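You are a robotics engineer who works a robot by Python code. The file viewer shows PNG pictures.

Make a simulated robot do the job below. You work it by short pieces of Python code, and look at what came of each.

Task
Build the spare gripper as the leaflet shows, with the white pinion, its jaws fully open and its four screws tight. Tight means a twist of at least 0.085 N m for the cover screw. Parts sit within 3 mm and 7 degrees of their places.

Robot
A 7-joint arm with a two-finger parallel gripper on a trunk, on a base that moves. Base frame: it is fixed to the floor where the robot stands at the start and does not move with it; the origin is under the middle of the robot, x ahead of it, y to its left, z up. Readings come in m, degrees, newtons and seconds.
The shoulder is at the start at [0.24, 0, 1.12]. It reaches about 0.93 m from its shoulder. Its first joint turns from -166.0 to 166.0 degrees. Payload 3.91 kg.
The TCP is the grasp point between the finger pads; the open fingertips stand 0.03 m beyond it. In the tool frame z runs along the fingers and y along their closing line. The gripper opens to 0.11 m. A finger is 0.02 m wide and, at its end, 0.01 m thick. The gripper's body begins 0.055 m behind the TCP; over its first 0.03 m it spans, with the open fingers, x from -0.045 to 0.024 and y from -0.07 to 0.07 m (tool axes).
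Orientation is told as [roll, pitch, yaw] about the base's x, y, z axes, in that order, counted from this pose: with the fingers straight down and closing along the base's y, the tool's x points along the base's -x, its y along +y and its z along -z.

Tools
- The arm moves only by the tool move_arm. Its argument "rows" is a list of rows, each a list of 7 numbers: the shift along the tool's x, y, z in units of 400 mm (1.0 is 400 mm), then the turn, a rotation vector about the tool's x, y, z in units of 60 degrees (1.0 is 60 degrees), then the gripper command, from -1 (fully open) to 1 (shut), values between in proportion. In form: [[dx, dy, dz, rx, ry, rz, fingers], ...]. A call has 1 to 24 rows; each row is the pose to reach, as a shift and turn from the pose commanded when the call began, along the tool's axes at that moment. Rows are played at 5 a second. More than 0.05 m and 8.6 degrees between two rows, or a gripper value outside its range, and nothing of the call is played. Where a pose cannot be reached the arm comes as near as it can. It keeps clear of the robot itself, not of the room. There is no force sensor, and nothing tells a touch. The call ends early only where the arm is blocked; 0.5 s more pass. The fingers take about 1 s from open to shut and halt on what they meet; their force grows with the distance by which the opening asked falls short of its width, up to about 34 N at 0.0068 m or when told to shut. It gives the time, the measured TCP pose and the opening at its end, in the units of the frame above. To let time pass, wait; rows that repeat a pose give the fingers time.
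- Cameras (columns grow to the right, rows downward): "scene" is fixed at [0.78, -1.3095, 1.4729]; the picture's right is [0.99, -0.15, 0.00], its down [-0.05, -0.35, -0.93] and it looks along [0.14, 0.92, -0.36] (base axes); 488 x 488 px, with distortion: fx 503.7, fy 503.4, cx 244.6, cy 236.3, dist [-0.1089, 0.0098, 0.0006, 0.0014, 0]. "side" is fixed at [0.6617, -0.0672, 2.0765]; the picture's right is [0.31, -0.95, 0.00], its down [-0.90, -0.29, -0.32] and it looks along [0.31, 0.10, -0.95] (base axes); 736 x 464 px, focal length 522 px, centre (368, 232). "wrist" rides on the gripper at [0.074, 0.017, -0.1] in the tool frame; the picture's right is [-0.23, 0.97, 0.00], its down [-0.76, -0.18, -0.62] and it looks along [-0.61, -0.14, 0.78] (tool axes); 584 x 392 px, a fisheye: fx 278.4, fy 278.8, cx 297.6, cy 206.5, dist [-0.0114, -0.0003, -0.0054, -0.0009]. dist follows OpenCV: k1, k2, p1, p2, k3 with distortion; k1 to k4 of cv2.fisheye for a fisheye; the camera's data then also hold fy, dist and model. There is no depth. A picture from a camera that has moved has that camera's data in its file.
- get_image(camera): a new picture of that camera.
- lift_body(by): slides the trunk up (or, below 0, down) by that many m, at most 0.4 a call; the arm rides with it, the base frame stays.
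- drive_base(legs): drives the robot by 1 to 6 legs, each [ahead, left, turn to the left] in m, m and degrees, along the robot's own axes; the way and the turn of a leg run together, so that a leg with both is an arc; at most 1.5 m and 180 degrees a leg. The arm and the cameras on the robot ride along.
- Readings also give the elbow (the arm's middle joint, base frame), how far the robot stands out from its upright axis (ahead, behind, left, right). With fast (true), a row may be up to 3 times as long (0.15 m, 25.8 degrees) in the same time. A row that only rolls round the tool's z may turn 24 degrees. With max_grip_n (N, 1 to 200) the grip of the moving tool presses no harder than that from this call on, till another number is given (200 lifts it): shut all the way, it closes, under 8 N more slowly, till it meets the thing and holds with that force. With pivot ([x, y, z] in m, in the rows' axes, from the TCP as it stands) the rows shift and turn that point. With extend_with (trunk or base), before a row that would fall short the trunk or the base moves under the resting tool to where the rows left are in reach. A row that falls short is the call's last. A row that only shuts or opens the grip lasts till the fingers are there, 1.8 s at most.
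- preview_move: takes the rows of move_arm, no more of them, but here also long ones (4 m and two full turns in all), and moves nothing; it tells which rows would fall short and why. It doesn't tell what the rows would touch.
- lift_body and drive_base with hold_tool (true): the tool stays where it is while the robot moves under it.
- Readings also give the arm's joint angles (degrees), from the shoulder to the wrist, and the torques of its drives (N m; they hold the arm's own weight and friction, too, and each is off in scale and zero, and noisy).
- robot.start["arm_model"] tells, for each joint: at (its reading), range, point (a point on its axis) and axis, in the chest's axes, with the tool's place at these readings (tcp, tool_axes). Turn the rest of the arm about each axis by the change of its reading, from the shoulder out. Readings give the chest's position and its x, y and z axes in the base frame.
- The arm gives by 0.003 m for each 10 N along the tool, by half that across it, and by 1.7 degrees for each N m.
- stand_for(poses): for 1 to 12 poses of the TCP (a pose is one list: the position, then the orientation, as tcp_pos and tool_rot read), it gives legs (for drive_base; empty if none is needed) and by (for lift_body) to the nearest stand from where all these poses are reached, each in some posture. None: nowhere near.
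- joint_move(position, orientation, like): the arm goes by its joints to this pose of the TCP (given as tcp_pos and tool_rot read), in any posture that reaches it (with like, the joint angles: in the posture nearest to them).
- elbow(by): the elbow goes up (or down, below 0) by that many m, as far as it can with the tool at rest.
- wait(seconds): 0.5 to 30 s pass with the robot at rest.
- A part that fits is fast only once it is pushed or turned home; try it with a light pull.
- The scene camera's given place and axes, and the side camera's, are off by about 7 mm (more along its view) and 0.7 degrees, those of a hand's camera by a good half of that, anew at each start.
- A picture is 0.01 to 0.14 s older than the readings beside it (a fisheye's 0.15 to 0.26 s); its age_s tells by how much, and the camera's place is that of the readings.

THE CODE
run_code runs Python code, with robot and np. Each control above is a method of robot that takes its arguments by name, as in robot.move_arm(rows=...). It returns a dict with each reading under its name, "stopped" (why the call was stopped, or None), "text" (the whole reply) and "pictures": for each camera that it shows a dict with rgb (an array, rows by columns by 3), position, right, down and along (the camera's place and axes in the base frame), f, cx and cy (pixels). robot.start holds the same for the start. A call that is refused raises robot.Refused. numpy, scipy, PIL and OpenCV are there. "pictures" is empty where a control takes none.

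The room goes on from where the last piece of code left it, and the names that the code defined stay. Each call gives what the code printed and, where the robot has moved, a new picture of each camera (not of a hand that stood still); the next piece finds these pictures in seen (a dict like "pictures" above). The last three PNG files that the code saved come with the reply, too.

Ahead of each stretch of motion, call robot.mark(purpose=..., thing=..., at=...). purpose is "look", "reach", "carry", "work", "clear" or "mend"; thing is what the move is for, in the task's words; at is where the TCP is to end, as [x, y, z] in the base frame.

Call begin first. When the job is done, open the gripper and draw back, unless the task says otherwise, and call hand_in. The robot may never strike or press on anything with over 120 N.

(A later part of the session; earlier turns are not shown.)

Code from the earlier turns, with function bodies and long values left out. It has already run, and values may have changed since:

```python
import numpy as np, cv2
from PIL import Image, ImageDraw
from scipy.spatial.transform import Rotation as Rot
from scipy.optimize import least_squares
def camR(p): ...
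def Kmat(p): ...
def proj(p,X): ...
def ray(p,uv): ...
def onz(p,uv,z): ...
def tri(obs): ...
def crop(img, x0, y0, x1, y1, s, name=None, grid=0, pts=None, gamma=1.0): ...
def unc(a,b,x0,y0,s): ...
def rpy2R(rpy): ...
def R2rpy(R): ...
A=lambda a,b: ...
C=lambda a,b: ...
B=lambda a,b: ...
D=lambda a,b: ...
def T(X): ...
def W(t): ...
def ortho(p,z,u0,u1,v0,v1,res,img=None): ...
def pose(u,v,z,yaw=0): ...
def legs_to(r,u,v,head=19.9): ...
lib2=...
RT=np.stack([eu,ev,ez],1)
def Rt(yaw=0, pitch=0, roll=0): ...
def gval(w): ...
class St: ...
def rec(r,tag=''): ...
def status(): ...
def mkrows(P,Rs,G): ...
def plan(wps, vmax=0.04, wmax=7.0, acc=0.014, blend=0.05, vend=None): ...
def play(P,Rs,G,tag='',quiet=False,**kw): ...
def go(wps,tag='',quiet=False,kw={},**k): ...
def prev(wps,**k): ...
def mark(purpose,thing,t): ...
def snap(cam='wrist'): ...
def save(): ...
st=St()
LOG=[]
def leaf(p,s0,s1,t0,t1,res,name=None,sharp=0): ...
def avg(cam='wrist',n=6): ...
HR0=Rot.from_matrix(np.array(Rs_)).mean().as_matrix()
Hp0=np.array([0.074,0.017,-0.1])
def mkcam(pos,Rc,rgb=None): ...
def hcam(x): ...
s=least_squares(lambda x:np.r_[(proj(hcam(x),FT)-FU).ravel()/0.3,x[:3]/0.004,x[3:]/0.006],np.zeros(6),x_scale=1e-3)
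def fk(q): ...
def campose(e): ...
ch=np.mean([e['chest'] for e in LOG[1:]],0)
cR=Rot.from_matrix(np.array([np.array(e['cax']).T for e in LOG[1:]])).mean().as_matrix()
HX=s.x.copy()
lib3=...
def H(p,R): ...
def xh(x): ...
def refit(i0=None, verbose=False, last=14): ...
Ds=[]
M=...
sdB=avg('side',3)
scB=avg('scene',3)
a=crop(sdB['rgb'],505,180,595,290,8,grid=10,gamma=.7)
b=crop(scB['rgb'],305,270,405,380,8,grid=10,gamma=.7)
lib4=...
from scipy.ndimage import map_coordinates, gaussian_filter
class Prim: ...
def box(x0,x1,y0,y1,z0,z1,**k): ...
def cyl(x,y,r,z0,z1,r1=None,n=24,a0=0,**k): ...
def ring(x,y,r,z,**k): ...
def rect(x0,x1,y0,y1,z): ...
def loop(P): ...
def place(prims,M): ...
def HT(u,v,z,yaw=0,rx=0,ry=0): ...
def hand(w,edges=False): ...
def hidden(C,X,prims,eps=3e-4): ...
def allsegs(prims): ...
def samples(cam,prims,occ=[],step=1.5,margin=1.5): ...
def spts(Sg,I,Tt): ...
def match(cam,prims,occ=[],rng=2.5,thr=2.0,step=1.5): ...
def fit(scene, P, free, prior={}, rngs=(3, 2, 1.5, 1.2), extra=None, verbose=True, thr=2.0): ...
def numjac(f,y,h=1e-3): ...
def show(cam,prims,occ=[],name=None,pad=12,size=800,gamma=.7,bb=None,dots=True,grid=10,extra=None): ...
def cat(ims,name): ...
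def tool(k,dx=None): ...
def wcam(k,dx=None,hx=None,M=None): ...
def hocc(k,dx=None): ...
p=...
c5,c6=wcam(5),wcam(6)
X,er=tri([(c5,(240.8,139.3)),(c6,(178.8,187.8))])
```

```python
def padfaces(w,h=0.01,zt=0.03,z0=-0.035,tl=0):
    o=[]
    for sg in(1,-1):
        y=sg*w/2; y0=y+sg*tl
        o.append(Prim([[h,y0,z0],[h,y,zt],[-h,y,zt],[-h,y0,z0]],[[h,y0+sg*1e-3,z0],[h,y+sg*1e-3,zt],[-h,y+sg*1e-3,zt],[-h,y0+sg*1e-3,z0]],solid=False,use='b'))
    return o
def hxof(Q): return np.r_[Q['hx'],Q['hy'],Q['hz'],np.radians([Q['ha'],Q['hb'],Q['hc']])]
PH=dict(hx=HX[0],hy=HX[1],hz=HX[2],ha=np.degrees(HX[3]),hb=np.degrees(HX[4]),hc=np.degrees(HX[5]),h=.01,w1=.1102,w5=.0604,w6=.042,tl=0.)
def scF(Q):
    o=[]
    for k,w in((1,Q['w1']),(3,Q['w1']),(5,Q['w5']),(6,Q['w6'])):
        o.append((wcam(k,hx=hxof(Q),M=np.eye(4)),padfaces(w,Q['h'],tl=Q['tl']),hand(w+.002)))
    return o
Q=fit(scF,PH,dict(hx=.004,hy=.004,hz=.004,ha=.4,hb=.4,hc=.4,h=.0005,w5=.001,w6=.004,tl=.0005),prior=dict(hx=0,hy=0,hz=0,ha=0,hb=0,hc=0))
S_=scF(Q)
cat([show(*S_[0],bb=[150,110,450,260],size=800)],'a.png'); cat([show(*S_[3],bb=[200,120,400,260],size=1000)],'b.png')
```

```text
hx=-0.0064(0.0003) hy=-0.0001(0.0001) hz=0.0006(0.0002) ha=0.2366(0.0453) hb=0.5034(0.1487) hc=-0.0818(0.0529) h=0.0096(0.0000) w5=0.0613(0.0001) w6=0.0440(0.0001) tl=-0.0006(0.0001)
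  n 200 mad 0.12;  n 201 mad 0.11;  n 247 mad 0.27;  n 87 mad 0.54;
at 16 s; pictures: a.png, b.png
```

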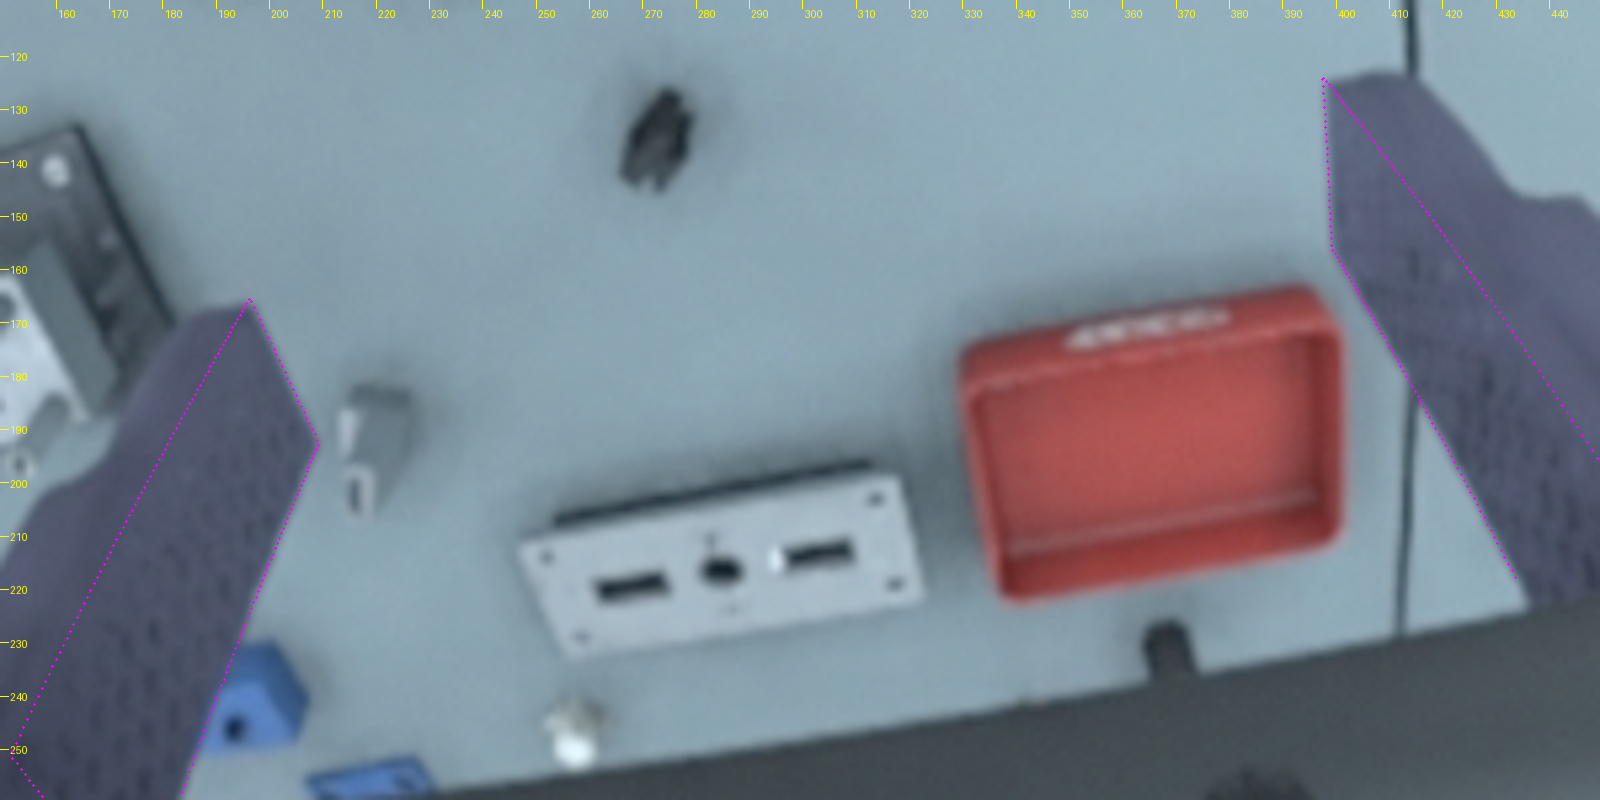

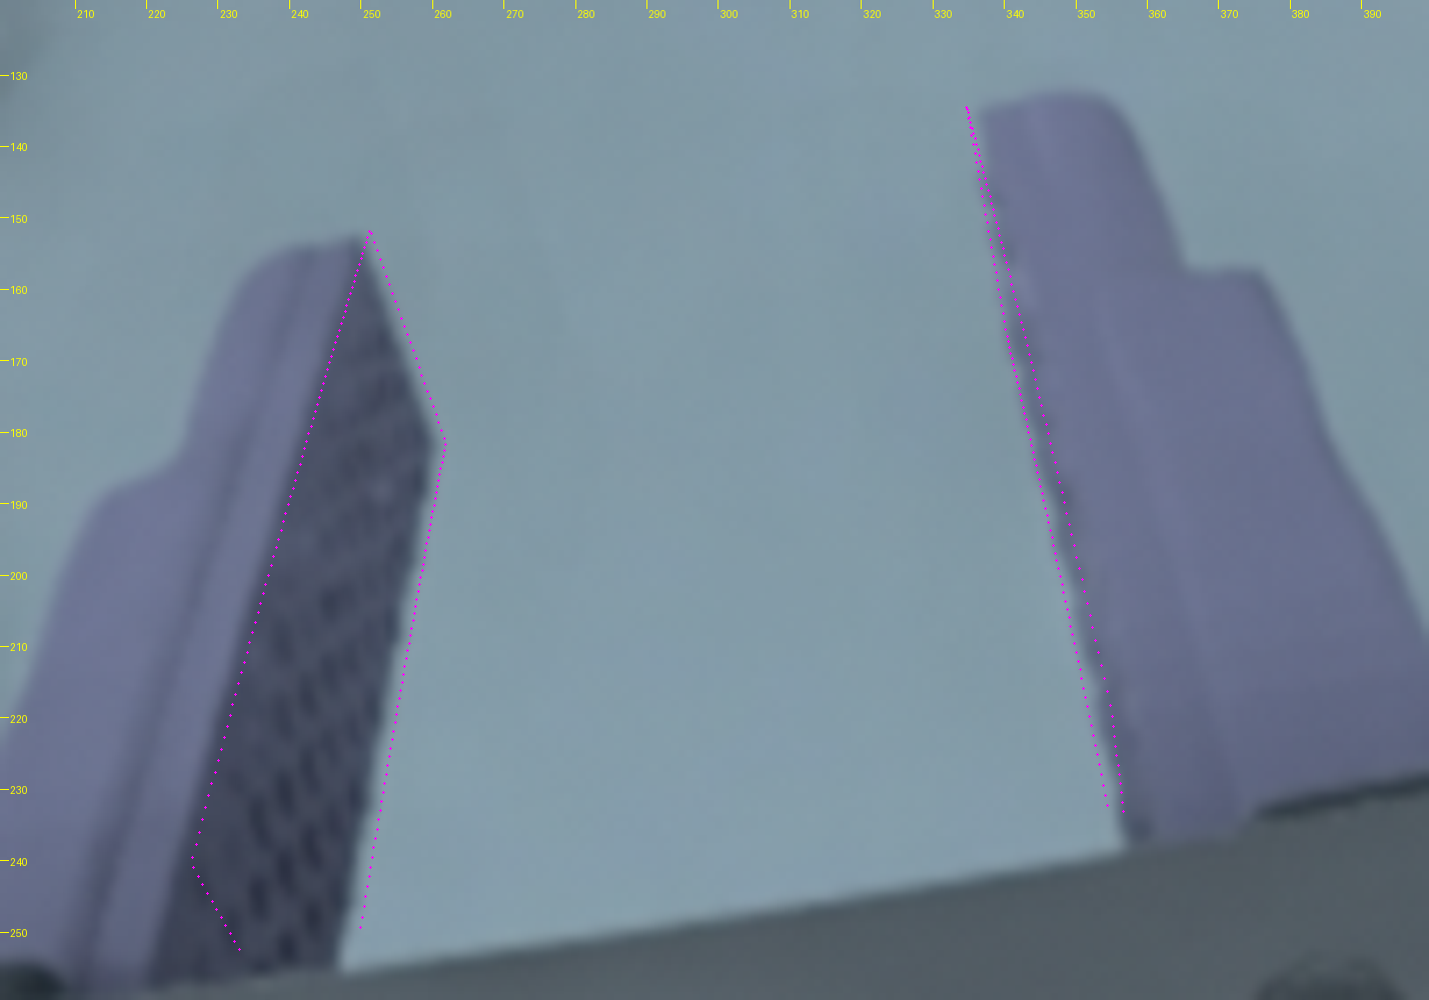

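```python
def dxof(Q,k): return [Q.get('%s%d'%(n,k),0.) for n in('dx','dy','dz','ra','rb','rc')]
def dfree(*ks,sp=.0006,sr=.15): return {'%s%d'%(n,k):(sp if n[0]=='d' else sr) for k in ks for n in('dx','dy','dz','ra','rb','rc')}
def withd(P,F): return {**{k:0. for k in F},**P}
def m_board(Q): return [box(-Q['bL']/2,Q['bL']/2,-Q['bT']/2,Q['bT']/2,0,Q['bH'])]
def m_spacer(Q): return [cyl(0,0,Q['sR'],0,Q['sH']),ring(0,0,Q['sr'],Q['sH'])]
def m_sensor(Q): return [box(-Q['nL']/2,Q['nL']/2,-Q['nW']/2,Q['nW']/2,0,Q['nH'],use='bv'),ring(0,0,Q['nr'],Q['nH'])]
def sc1(Q):
    o=[]; hx=hxof(Q)
    for k,w in((1,.1102),(3,.1102),(5,.0604),(6,.0443)):
        o.append((wcam(k,hx=hx,M=np.eye(4)),padfaces(w+Q['dw'],Q['h'],z0=-.03),hand(w+.003)))
    for k in(5,6):
        b='a' if k==5 else 'b'
        pr=place(m_board(Q),HT(Q[b+'u'],Q[b+'v'],Q['zt'],Q[b+'yaw']))+place(m_spacer(Q),HT(Q['su'],Q['sv'],Q['zt']))+place(m_sensor(Q),HT(Q['nu'],Q['nv'],Q['zt'],Q['nyaw']))
        o.append((wcam(k,dxof(Q,k),hx),pr,hocc(k)))
    return o
HX=hxof(Q)
c5,c6=wcam(5),wcam(6)
print(T(tri([(c5,(201.2,80.7)),(c6,(172.2,124.5))])[0]),T(tri([(c5,(240.8,139.3)),(c6,(178.8,187.8))])[0]))
for z in(.876,.88): print([T(onz(c6,uv,z))[:2] for uv in [(150.8,32),(164.7,25.5),(181.5,71.5),(168.5,78)]])
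print([T(onz(c6,(199.8,61.3),z)) for z in (.845,.85)]); print(T(onz(c6,(164.3,214.6),.861)),T(onz(c6,(153.8,185.4),.85)),T(onz(c6,(178.8,187.8),.85)))
print(T(onz(c5,(307.6,36),.88)),T(onz(c5,(318.7,27),.88)))
crop(c5['rgb'],240,0,360,60,10,'a.png',grid=10); crop(c6['rgb'],260,0,350,60,10,'b.png',grid=10)
```

```text
[ 0.0704 -0.4543  0.8669] [ 0.1346 -0.4402  0.8523]
[array([ 0.0102, -0.4849]), array([ 0.0039, -0.4768]), array([ 0.0285, -0.4559]), array([ 0.0354, -0.4632])]
[array([ 0.0093, -0.4829]), array([ 0.0032, -0.475 ]), array([ 0.0272, -0.4546]), array([ 0.0339, -0.4617])]
[array([ 0.0268, -0.455 ,  0.845 ]), array([ 0.0255, -0.4537,  0.85  ])]
[ 0.1636 -0.4466  0.861 ] [ 0.1449 -0.4648  0.85  ] [ 0.1366 -0.4408  0.85  ]
[ 0.0494 -0.3715  0.88  ] [ 0.044  -0.3637  0.88  ]
at 16 s; pictures: a.png, b.png
```

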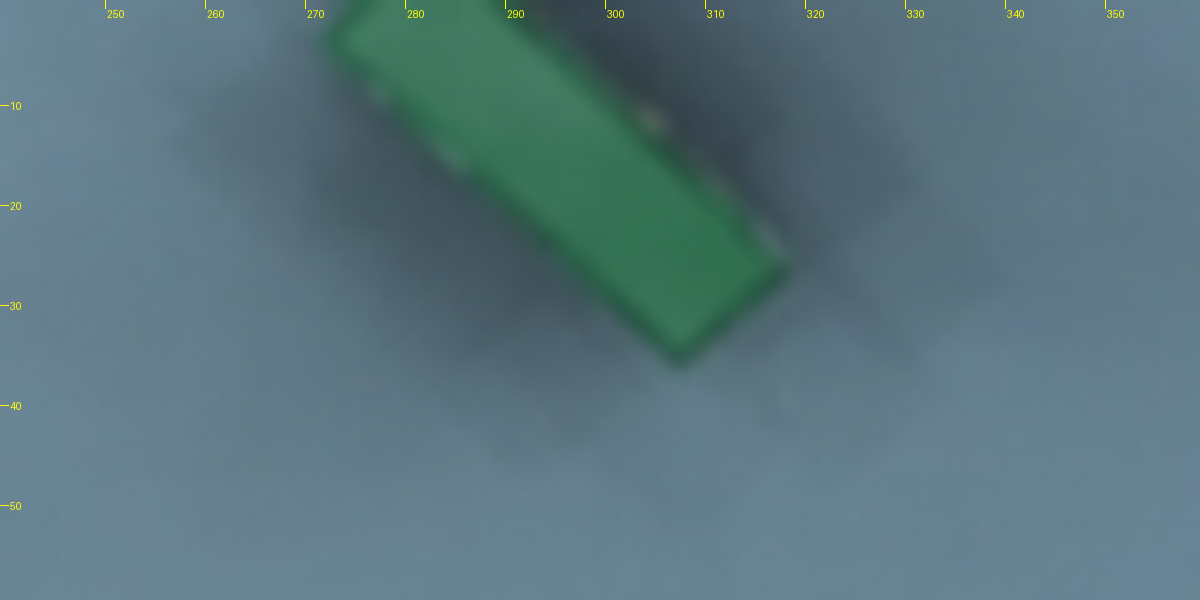

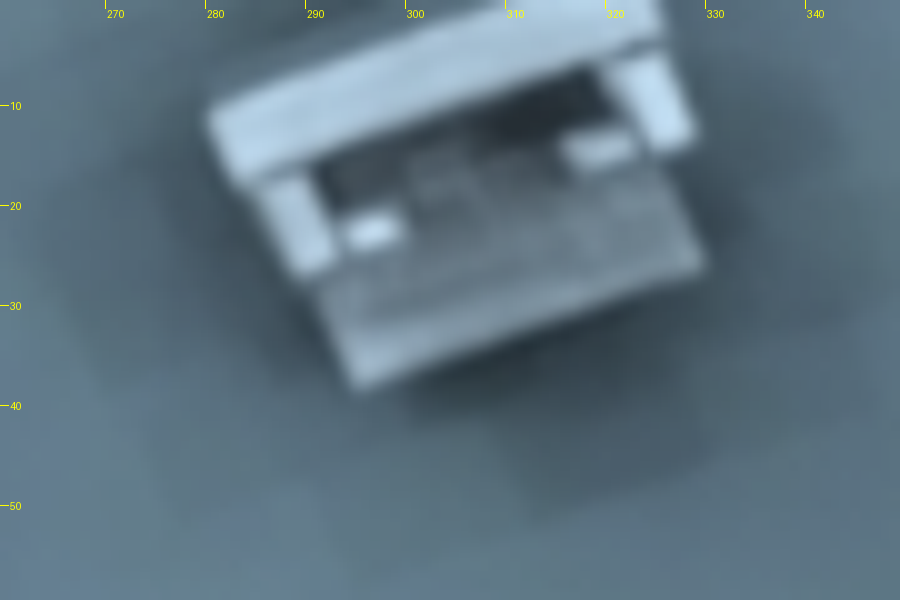

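```python
F=dict(hx=.004,hy=.004,hz=.004,ha=.4,hb=.4,hc=.4,h=.0005,dw=.001,zt=.01,au=.005,av=.005,ayaw=5,bu=.005,bv=.005,byaw=5,bL=.003,bT=.002,bH=.004,su=.005,sv=.005,sR=.002,sr=.002,sH=.003,nu=.005,nv=.005,nyaw=5,nL=.003,nW=.002,nH=.003,nr=.001,**dfree(5,6))
P=withd(dict(Q,dw=.0005,zt=.852,au=.034,av=-.377,ayaw=37,bu=.0180,bv=-.468,byaw=40.5,bL=.0315,bT=.0098,bH=.03,su=.0704,sv=-.4543,sR=.0078,sr=.0054,sH=.0145,nu=.162,nv=-.4455,nyaw=19,nL=.046,nW=.0255,nH=.012,nr=.0048),F)
Q1=fit(sc1,P,F,prior=dict(hx=0,hy=0,hz=0,ha=0,hb=0,hc=0,h=.01),rngs=(3,2.5,2,1.5,1.2))
S_=sc1(Q1)
show(*S_[4],bb=[170,0,330,200],size=1200,name='a.png'); show(*S_[5],bb=[130,10,230,240],size=1400,name='b.png')
```

```text
hx=-0.0041(0.0002) hy=0.0005(0.0001) hz=0.0001(0.0002) ha=0.3282(0.0372) hb=-0.2088(0.0917) hc=-0.0180(0.0462) h=0.0097(0.0000) dw=0.0013(0.0001) zt=0.8550(0.0024) au=0.0342(0.0006) av=-0.3778(0.0005) ayaw=36.6031(0.4562) bu=0.0168(0.0005) bv=-0.4665(0.0010) byaw=40.0094(0.3996) bL=0.0319(0.0004) bT=0.0090(0.0001) bH=0.0308(0.0005) su=0.0709(0.0010) sv=-0.4544(0.0009) sR=0.0087(0.0001) sr=0.0058(0.0001) sH=0.0125(0.0004) nu=0.1586(0.0020) nv=-0.4447(0.0008) nyaw=17.4348(0.4199) nL=0.0441(0.0007) nW=0.0251(0.0004) nH=0.0126(0.0004) nr=0.0049(0.0001) dx5=0.0004(0.0005) dy5=-0.0003(0.0005) dz5=-0.0001(0.0005) ra5=0.0316(0.1365) rb5=0.0192(0.1365) rc5=-0.0393(0.1219) dx6=-0.0002(0.0005) dy6=0.0005(0.0005) dz6=0.0001(0.0005) ra6=-0.0043(0.1396) rb6=0.0150(0.1286) rc6=0.0733(0.1211)
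  n 203 mad 0.19;  n 209 mad 0.11;  n 255 mad 0.20;  n 238 mad 0.24;  n 197 mad 0.14;  n 263 mad 0.12;
at 16 s; pictures: a.png, b.png
```

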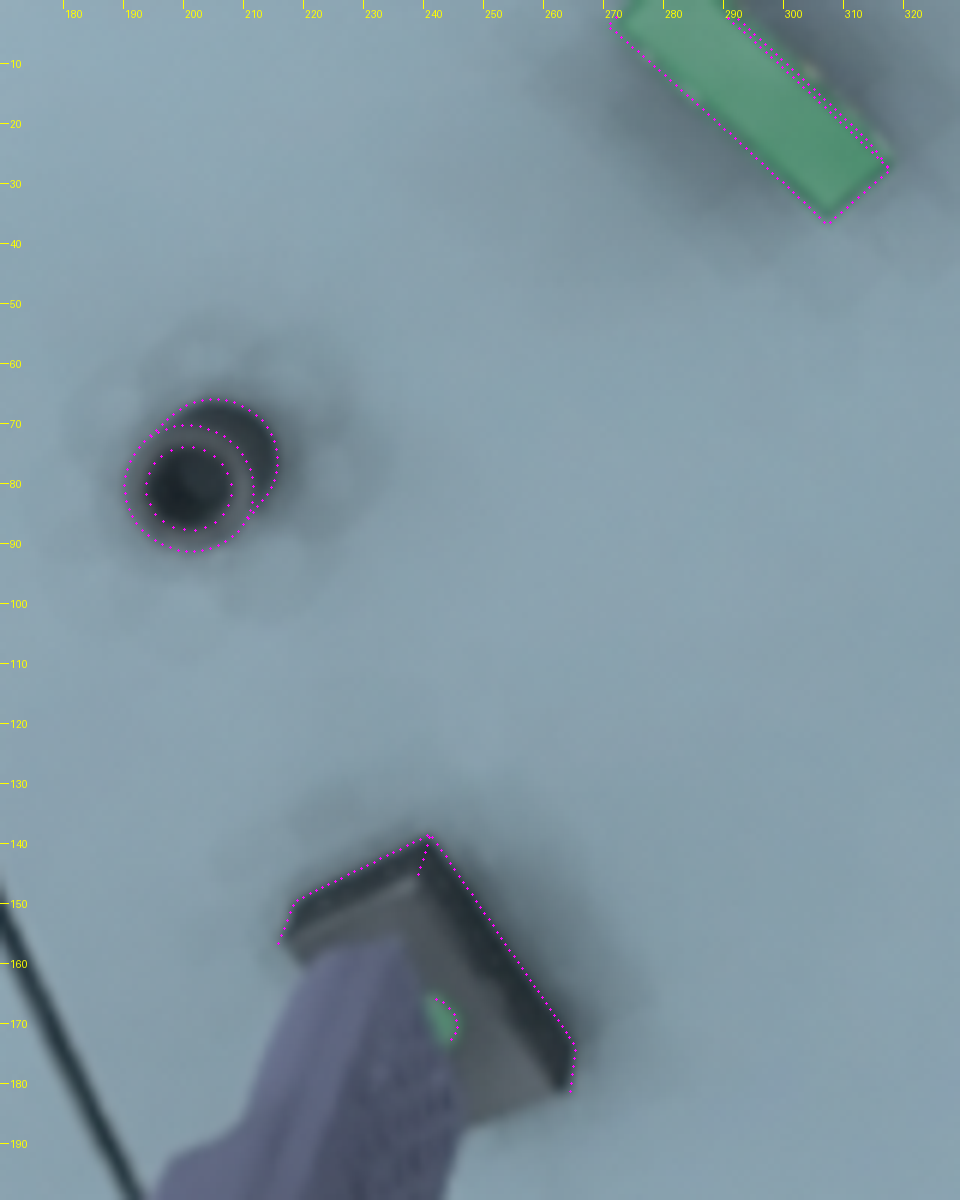

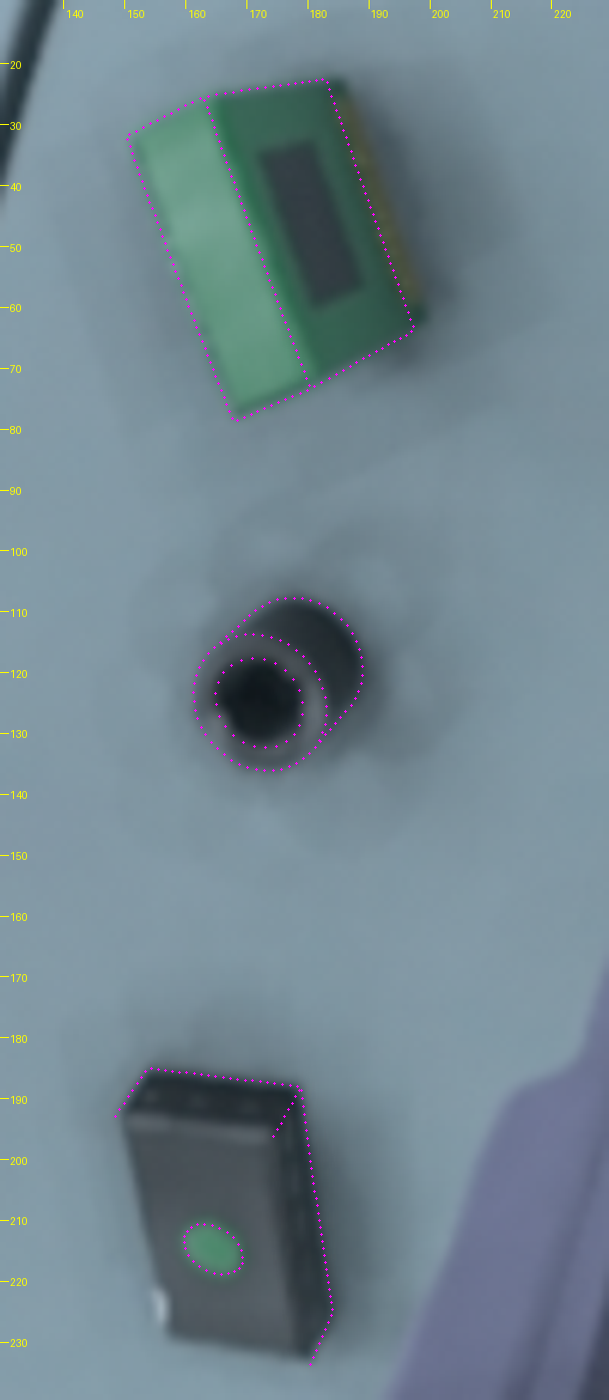

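```python
lib2=lib2.replace("[float(np.interp(s,Sx,G)) for s in ss]","[float(G[min(n-1,max(1,int(np.searchsorted(Sx,s-1e-9))))]) for s in ss]"); open('lib2.py','w').write(lib2); exec(lib2.replace('class St: pass',''))
HX=hxof(Q1)
mark('reach','green board',[0.017,-0.467,0.91])
r=go([([0.017,-0.467,0.932],Rt(40,0),0.03)],'board_hover2'); p=avg(n=4); refit(verbose=True,last=4)
crop(p['rgb'],130,0,450,240,5,'b.png',grid=20,gamma=.8)
```

```text
#7 t 17.0 T [ 0.0176 -0.4667  0.9317] rpy [ 0.   0.  39.9] w 0.0306 | meas-cmd mm [ 0.6  0.3 -0.3] deg [ 0.  -0.  -0.1] stopped None
   q [6.7, 89.1, 87.4, 92.0, -89.3, -92.6, -138.2] tq [-0.5, 24.11, -7.64, 0.79, 0.08, 0.14, -0.06] elbow [ 0.0349 -0.1039  1.1213] chest z 1.1252
[[ 0.21  1.2   0.31  0.03  0.01 -0.23]
 [ 0.46 -1.04 -0.68  0.08  0.09 -0.1 ]
 [-0.66 -0.14 -0.35  0.17 -0.04  0.08]
 [-0.08 -0.85 -0.94  0.03 -0.11 -0.09]
 [-1.93  0.97  0.66  0.03  0.01  0.27]
 [-0.81 -0.15  0.03 -0.16 -0.04  0.12]
 [ 0.7   0.32 -0.05 -0.03 -0.03 -0.05]
 [ 2.11 -0.3   1.02 -0.1   0.04 -0.06]]
shift [-0.2431  0.2033 -0.249 ] [ 0.0253  0.0278 -0.0482]
at 17 s; pictures: scene, wrist, side, b.png
```

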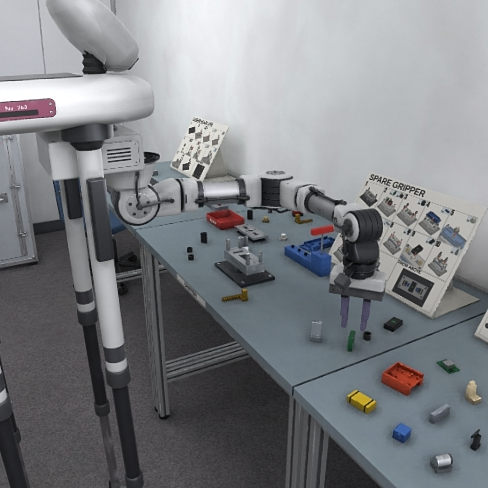

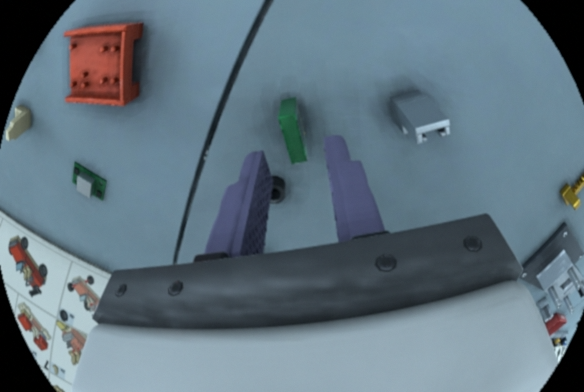

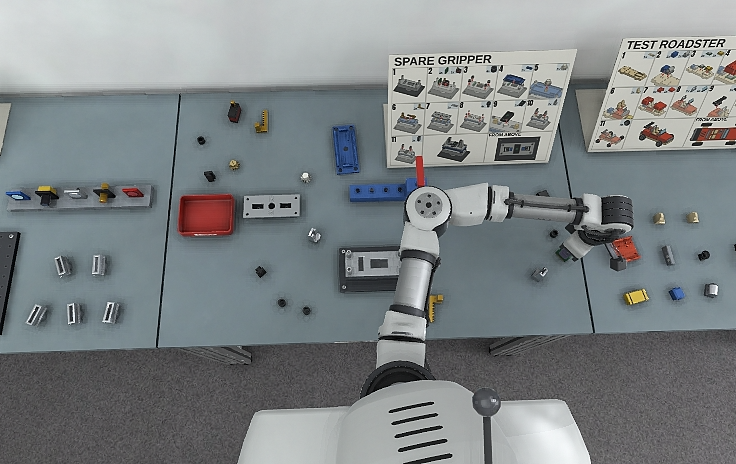

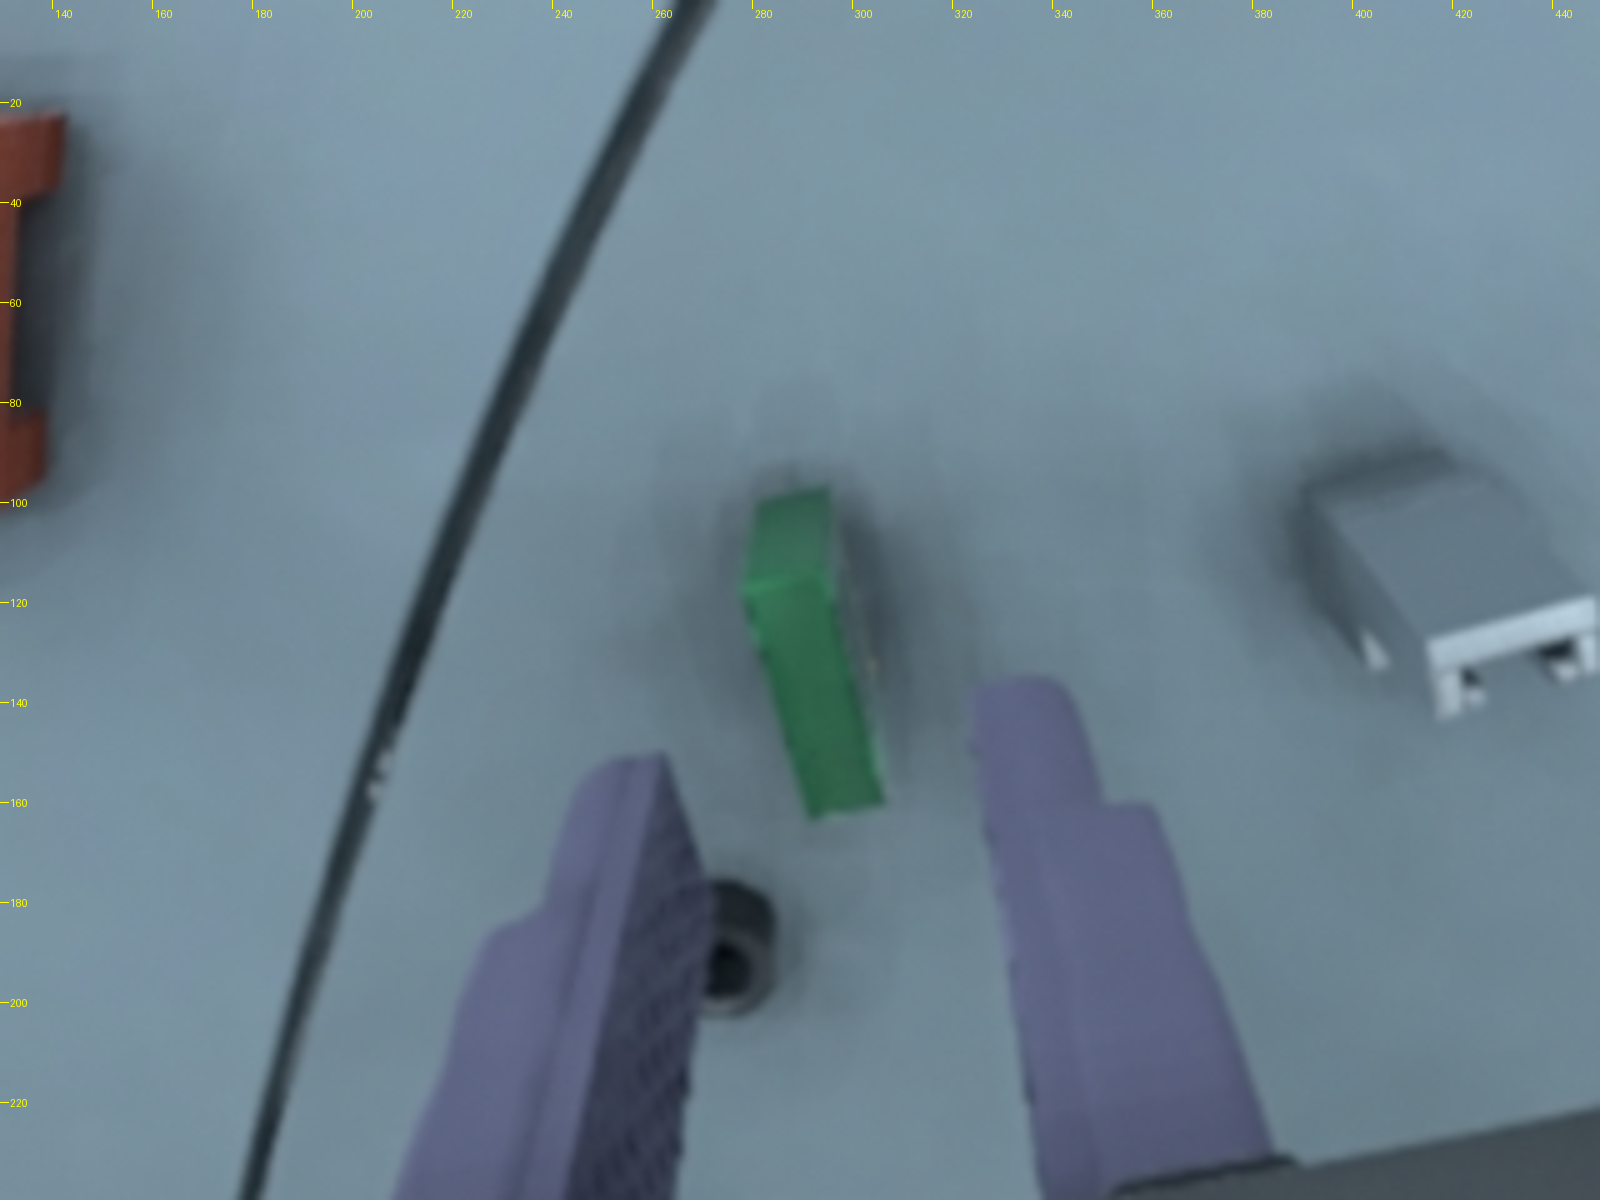

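```python
def sc2(Q):
    o=[]; hx=hxof(Q)
    for k,w in((1,.1102),(3,.1102),(5,.0604),(6,.0443),(7,.0306)):
        o.append((wcam(k,hx=hx,M=np.eye(4)),padfaces(w+Q['dw'],Q['h'],z0=-.03),hand(w+.003)))
    for k in(5,6,7):
        b='a' if k==5 else 'b'
        pr=place(m_board(Q),HT(Q[b+'u'],Q[b+'v'],Q['zt'],Q[b+'yaw']))+place(m_spacer(Q),HT(Q['su'],Q['sv'],Q['zt']))+place(m_sensor(Q),HT(Q['nu'],Q['nv'],Q['zt'],Q['nyaw']))
        o.append((wcam(k,dxof(Q,k),hx),pr,hocc(k)))
    return o
F.update(dfree(7)); P=withd(dict(Q1,bH=.0345,zt=.853,sH=.014),F)
Q2=fit(sc2,P,F,prior=dict(hx=0,hy=0,hz=0,ha=0,hb=0,hc=0,h=.01,**{k:0 for k in dfree(5,6,7)}),rngs=(3,2.5,2,1.5,1.2))
S_=sc2(Q2)
cat([show(*S_[6],bb=[130,10,230,150],size=1000),show(*S_[7],bb=[240,80,340,220],size=1000)],'a.png')
```

```text
hx=-0.0042(0.0002) hy=0.0010(0.0001) hz=0.0007(0.0001) ha=0.4478(0.0346) hb=-0.3029(0.0876) hc=0.1455(0.0423) h=0.0097(0.0000) dw=0.0010(0.0001) zt=0.8525(0.0013) au=0.0350(0.0005) av=-0.3776(0.0005) ayaw=36.5945(0.4598) bu=0.0172(0.0004) bv=-0.4674(0.0005) byaw=40.0775(0.2645) bL=0.0323(0.0002) bT=0.0094(0.0001) bH=0.0308(0.0004) su=0.0719(0.0007) sv=-0.4553(0.0004) sR=0.0088(0.0001) sr=0.0058(0.0001) sH=0.0127(0.0003) nu=0.1608(0.0012) nv=-0.4460(0.0005) nyaw=17.4419(0.4110) nL=0.0445(0.0005) nW=0.0253(0.0003) nH=0.0130(0.0003) nr=0.0049(0.0001) dx5=0.0006(0.0005) dy5=-0.0004(0.0005) dz5=0.0003(0.0005) ra5=-0.1130(0.1343) rb5=-0.1116(0.1323) rc5=-0.0457(0.1151) dx6=-0.0002(0.0004) dy6=0.0000(0.0004) dz6=0.0004(0.0005) ra6=-0.0766(0.1374) rb6=0.0517(0.1232) rc6=-0.0016(0.1035) dx7=-0.0002(0.0005) dy7=0.0007(0.0005) dz7=-0.0007(0.0005) ra7=-0.0013(0.1394) rb7=0.0029(0.1371) rc7=0.1163(0.1189)
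  n 205 mad 0.18;  n 208 mad 0.19;  n 234 mad 0.20;  n 238 mad 0.29;  n 235 mad 0.30;  n 192 mad 0.18;  n 263 mad 0.13;  n 128 mad 0.30;
at 17 s; pictures: a.png
```

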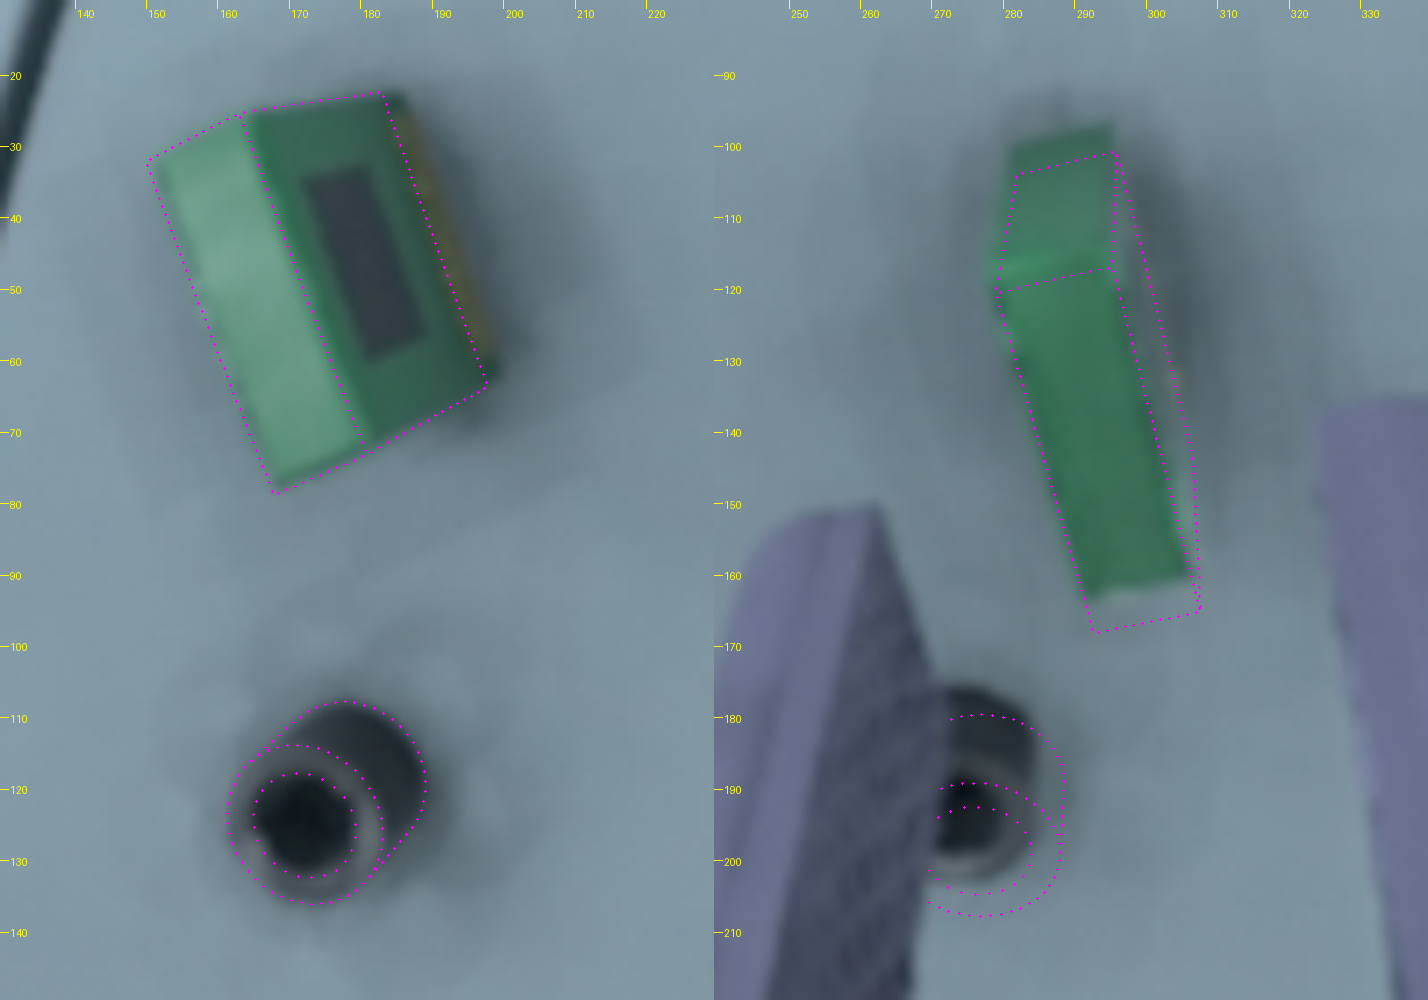

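```python
def ap(M,X): return np.asarray(X,float)@M[:3,:3].T+M[:3,3]
def clicks2(Q):
    hx=hxof(Q); L,Tk,Hh=Q['bL']/2,Q['bT']/2,Q['bH']; M=HT(Q['bu'],Q['bv'],Q['zt'],Q['byaw'])
    c={k:wcam(k,dxof(Q,k),hx) for k in(5,6,7)}
    Pb=ap(M,[[-L,-Tk,Hh],[-L,Tk,Hh],[L,Tk,Hh],[L,-Tk,Hh],[-L,Tk,0],[L,Tk,0],[-L,-Tk,0]]); sp=W([Q['su'],Q['sv'],Q['zt']+Q['sH']])
    o=[proj(c[6],Pb[:6])-[(150.8,32),(164.7,25.5),(181.5,71.5),(168.5,78),(186.3,22.3),(199.8,61.3)],
       proj(c[7],Pb[[0,1,2,3,4,6]])-[(277.8,117.2),(295,113.7),(306.6,160.2),(291.5,163.5),(295.6,96.6),(280.7,99.8)],
       [proj(c[5],sp)-(201.2,80.7),proj(c[6],sp)-(172.2,124.5),proj(c[7],sp)-(273.5,193.5)],
       [proj(c[5],ap(HT(Q['nu'],Q['nv'],Q['zt'],Q['nyaw']),[-Q['nL']/2,Q['nW']/2,0]))-(240.8,139.3),proj(c[6],ap(HT(Q['nu'],Q['nv'],Q['zt'],Q['nyaw']),[-Q['nL']/2,Q['nW']/2,0]))-(178.8,187.8)]]
    return np.concatenate(o).ravel()/0.4
PR=dict(hx=0,hy=0,hz=0,ha=0,hb=0,hc=0,h=.01,**{k:0 for k in dfree(5,6,7)})
Q3=fit(lambda Q:sc2(Q)[:5],Q2,F,prior=PR,rngs=(2,1.5),extra=clicks2); print(np.round(clicks2(Q3)*.4,1))
Q4=fit(sc2,Q3,F,prior=PR,rngs=(2,1.5,1.2))
S_=sc2(Q4)
cat([show(*S_[6],bb=[130,10,230,150],size=1000),show(*S_[7],bb=[240,80,340,220],size=1000)],'a.png')
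```

```text
hx=-0.0042(0.0002) hy=0.0009(0.0001) hz=0.0006(0.0001) ha=0.4251(0.0348) hb=-0.3026(0.0879) hc=0.1406(0.0422) h=0.0097(0.0000) dw=0.0010(0.0001) zt=0.8457(0.0014) au=0.0350(0.0050) av=-0.3776(0.0050) ayaw=36.5945(5.0000) bu=0.0167(0.0005) bv=-0.4683(0.0005) byaw=39.9279(0.2949) bL=0.0317(0.0003) bT=0.0100(0.0002) bH=0.0345(0.0006) su=0.0738(0.0008) sv=-0.4573(0.0005) sR=0.0088(0.0020) sr=0.0058(0.0020) sH=0.0129(0.0009) nu=0.1649(0.0018) nv=-0.4477(0.0022) nyaw=17.7855(4.5972) nL=0.0439(0.0029) nW=0.0251(0.0020) nH=0.0130(0.0030) nr=0.0049(0.0010) dx5=0.0007(0.0005) dy5=-0.0001(0.0005) dz5=0.0003(0.0006) ra5=-0.0368(0.1400) rb5=-0.0767(0.1427) rc5=0.0838(0.1440) dx6=-0.0006(0.0004) dy6=-0.0005(0.0004) dz6=-0.0003(0.0005) ra6=-0.0136(0.1386) rb6=0.0827(0.1317) rc6=-0.0530(0.1317) dx7=-0.0001(0.0005) dy7=0.0007(0.0005) dz7=0.0001(0.0005) ra7=0.0991(0.1398) rb7=-0.0013(0.1391) rc7=-0.0031(0.1429)
  n 211 mad 0.19;  n 211 mad 0.18;  n 251 mad 0.22;  n 251 mad 0.30;  n 246 mad 0.34;
[ 0.1  0.3 -0.1 -0.2  0.3  0.2 -0.4 -0.4 -0.3 -0.1  0.3  0.3  0.1  0.1 -0.2 -0.2  0.2  0.1 -0.3 -0.1 -0.1  0.   0.5  0.1 -0.1  0.3  0.2 -0.3  0.1  0.1  0.1
 -0.  -0.1 -0.1]
hx=-0.0042(0.0002) hy=0.0010(0.0001) hz=0.0007(0.0001) ha=0.4406(0.0345) hb=-0.3437(0.0851) hc=0.1423(0.0422) h=0.0097(0.0000) dw=0.0010(0.0001) zt=0.8463(0.0013) au=0.0346(0.0005) av=-0.3782(0.0005) ayaw=36.4508(0.4931) bu=0.0166(0.0004) bv=-0.4678(0.0004) byaw=40.4330(0.2466) bL=0.0322(0.0002) bT=0.0096(0.0001) bH=0.0363(0.0004) su=0.0743(0.0007) sv=-0.4574(0.0004) sR=0.0091(0.0001) sr=0.0059(0.0001) sH=0.0127(0.0003) nu=0.1657(0.0012) nv=-0.4476(0.0005) nyaw=17.2850(0.4167) nL=0.0458(0.0006) nW=0.0261(0.0003) nH=0.0133(0.0003) nr=0.0051(0.0001) dx5=0.0011(0.0005) dy5=-0.0001(0.0005) dz5=0.0003(0.0005) ra5=-0.0943(0.1305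) rb5=-0.1509(0.1308) rc5=0.0243(0.1183) dx6=-0.0007(0.0004) dy6=-0.0005(0.0004) dz6=-0.0002(0.0005) ra6=-0.0700(0.1346) rb6=0.1371(0.1185) rc6=0.0094(0.1053) dx7=-0.0002(0.0004) dy7=0.0010(0.0005) dz7=-0.0000(0.0005) ra7=0.1404(0.1285) rb7=-0.0281(0.1244) rc7=0.0180(0.1283)
  n 207 mad 0.19;  n 207 mad 0.18;  n 235 mad 0.21;  n 237 mad 0.29;  n 236 mad 0.30;  n 189 mad 0.19;  n 271 mad 0.15;  n 178 mad 0.23;
at 17 s; pictures: a.png
```

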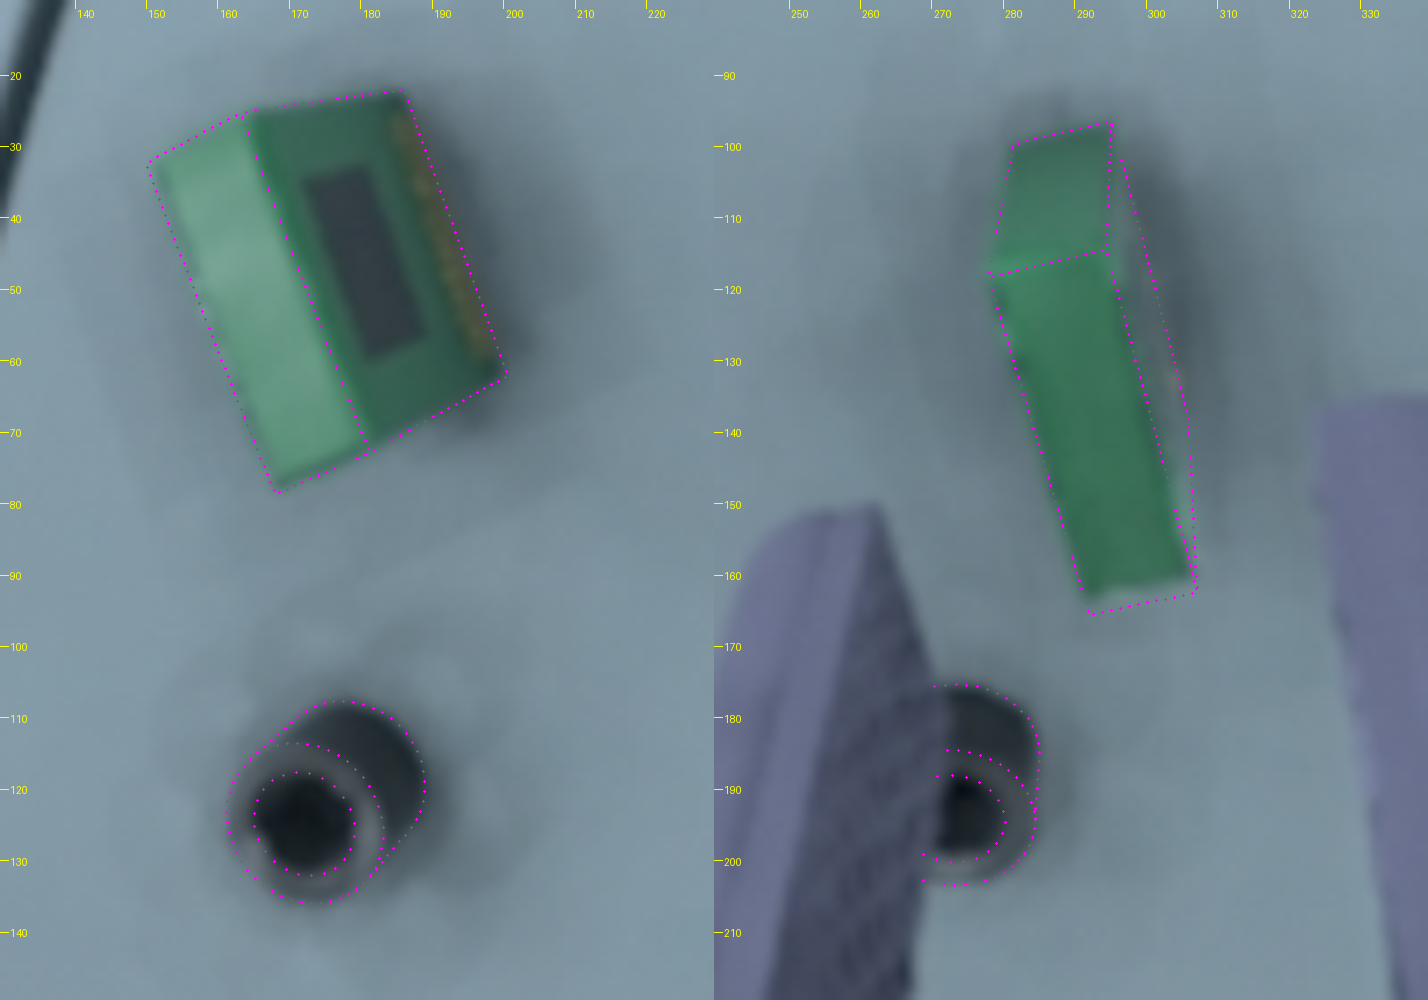

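```python
HX=hxof(Q4); QH={k:Q4[k] for k in('hx','hy','hz','ha','hb','hc','h','dw')}; ZT=0.846
def cmdfor(Mt,k,dx=None):
    # command pose that brings the true tool to Mt, given view k's estimate of the true tool pose
    M=H(LOG[k]['pc'],LOG[k]['Rc']); Tt=tool(k,dx)
    return T(Mt[:3,3]+M[:3,3]-Tt[:3,3]), M[:3,:3]@Tt[:3,:3].T@Mt[:3,:3]
def grip(w,n=3,**kw):
    g=1.0 if w is None else gval(w)
    return play([st.p]*n,[st.R]*n,[g]*n,tag='grip',**kw)
t,R=cmdfor(H(W([Q4['bu'],Q4['bv'],0.8815-0.008+0.03]),Rt(40.2)),7,dxof(Q4,7)); print(t)
mark('reach','green board',t)
go([(t,R)],'board_down',acc=0.008,quiet=True); grip(None,1); p=avg(n=3)
crop(p['rgb'],220,80,380,240,6,'a.png',grid=20,gamma=.8)
```

```text
[ 0.0168 -0.4688  0.9035]
#9 t 18.9 T [ 0.0172 -0.4662  0.904 ] rpy [-0.1  0.1 40.4] w 0.0089 | meas-cmd mm [0.5 2.6 0.5] deg [-0.   -0.02  0.22] stopped None
   q [6.8, 86.7, 89.2, 92.1, -86.7, -90.9, -138.8] tq [0.76, 24.69, -8.76, 1.07, 0.07, 0.08, -0.04] elbow [ 0.0342 -0.1048  1.1039] chest z 1.1252
at 19 s; pictures: scene, wrist, side, a.png
```

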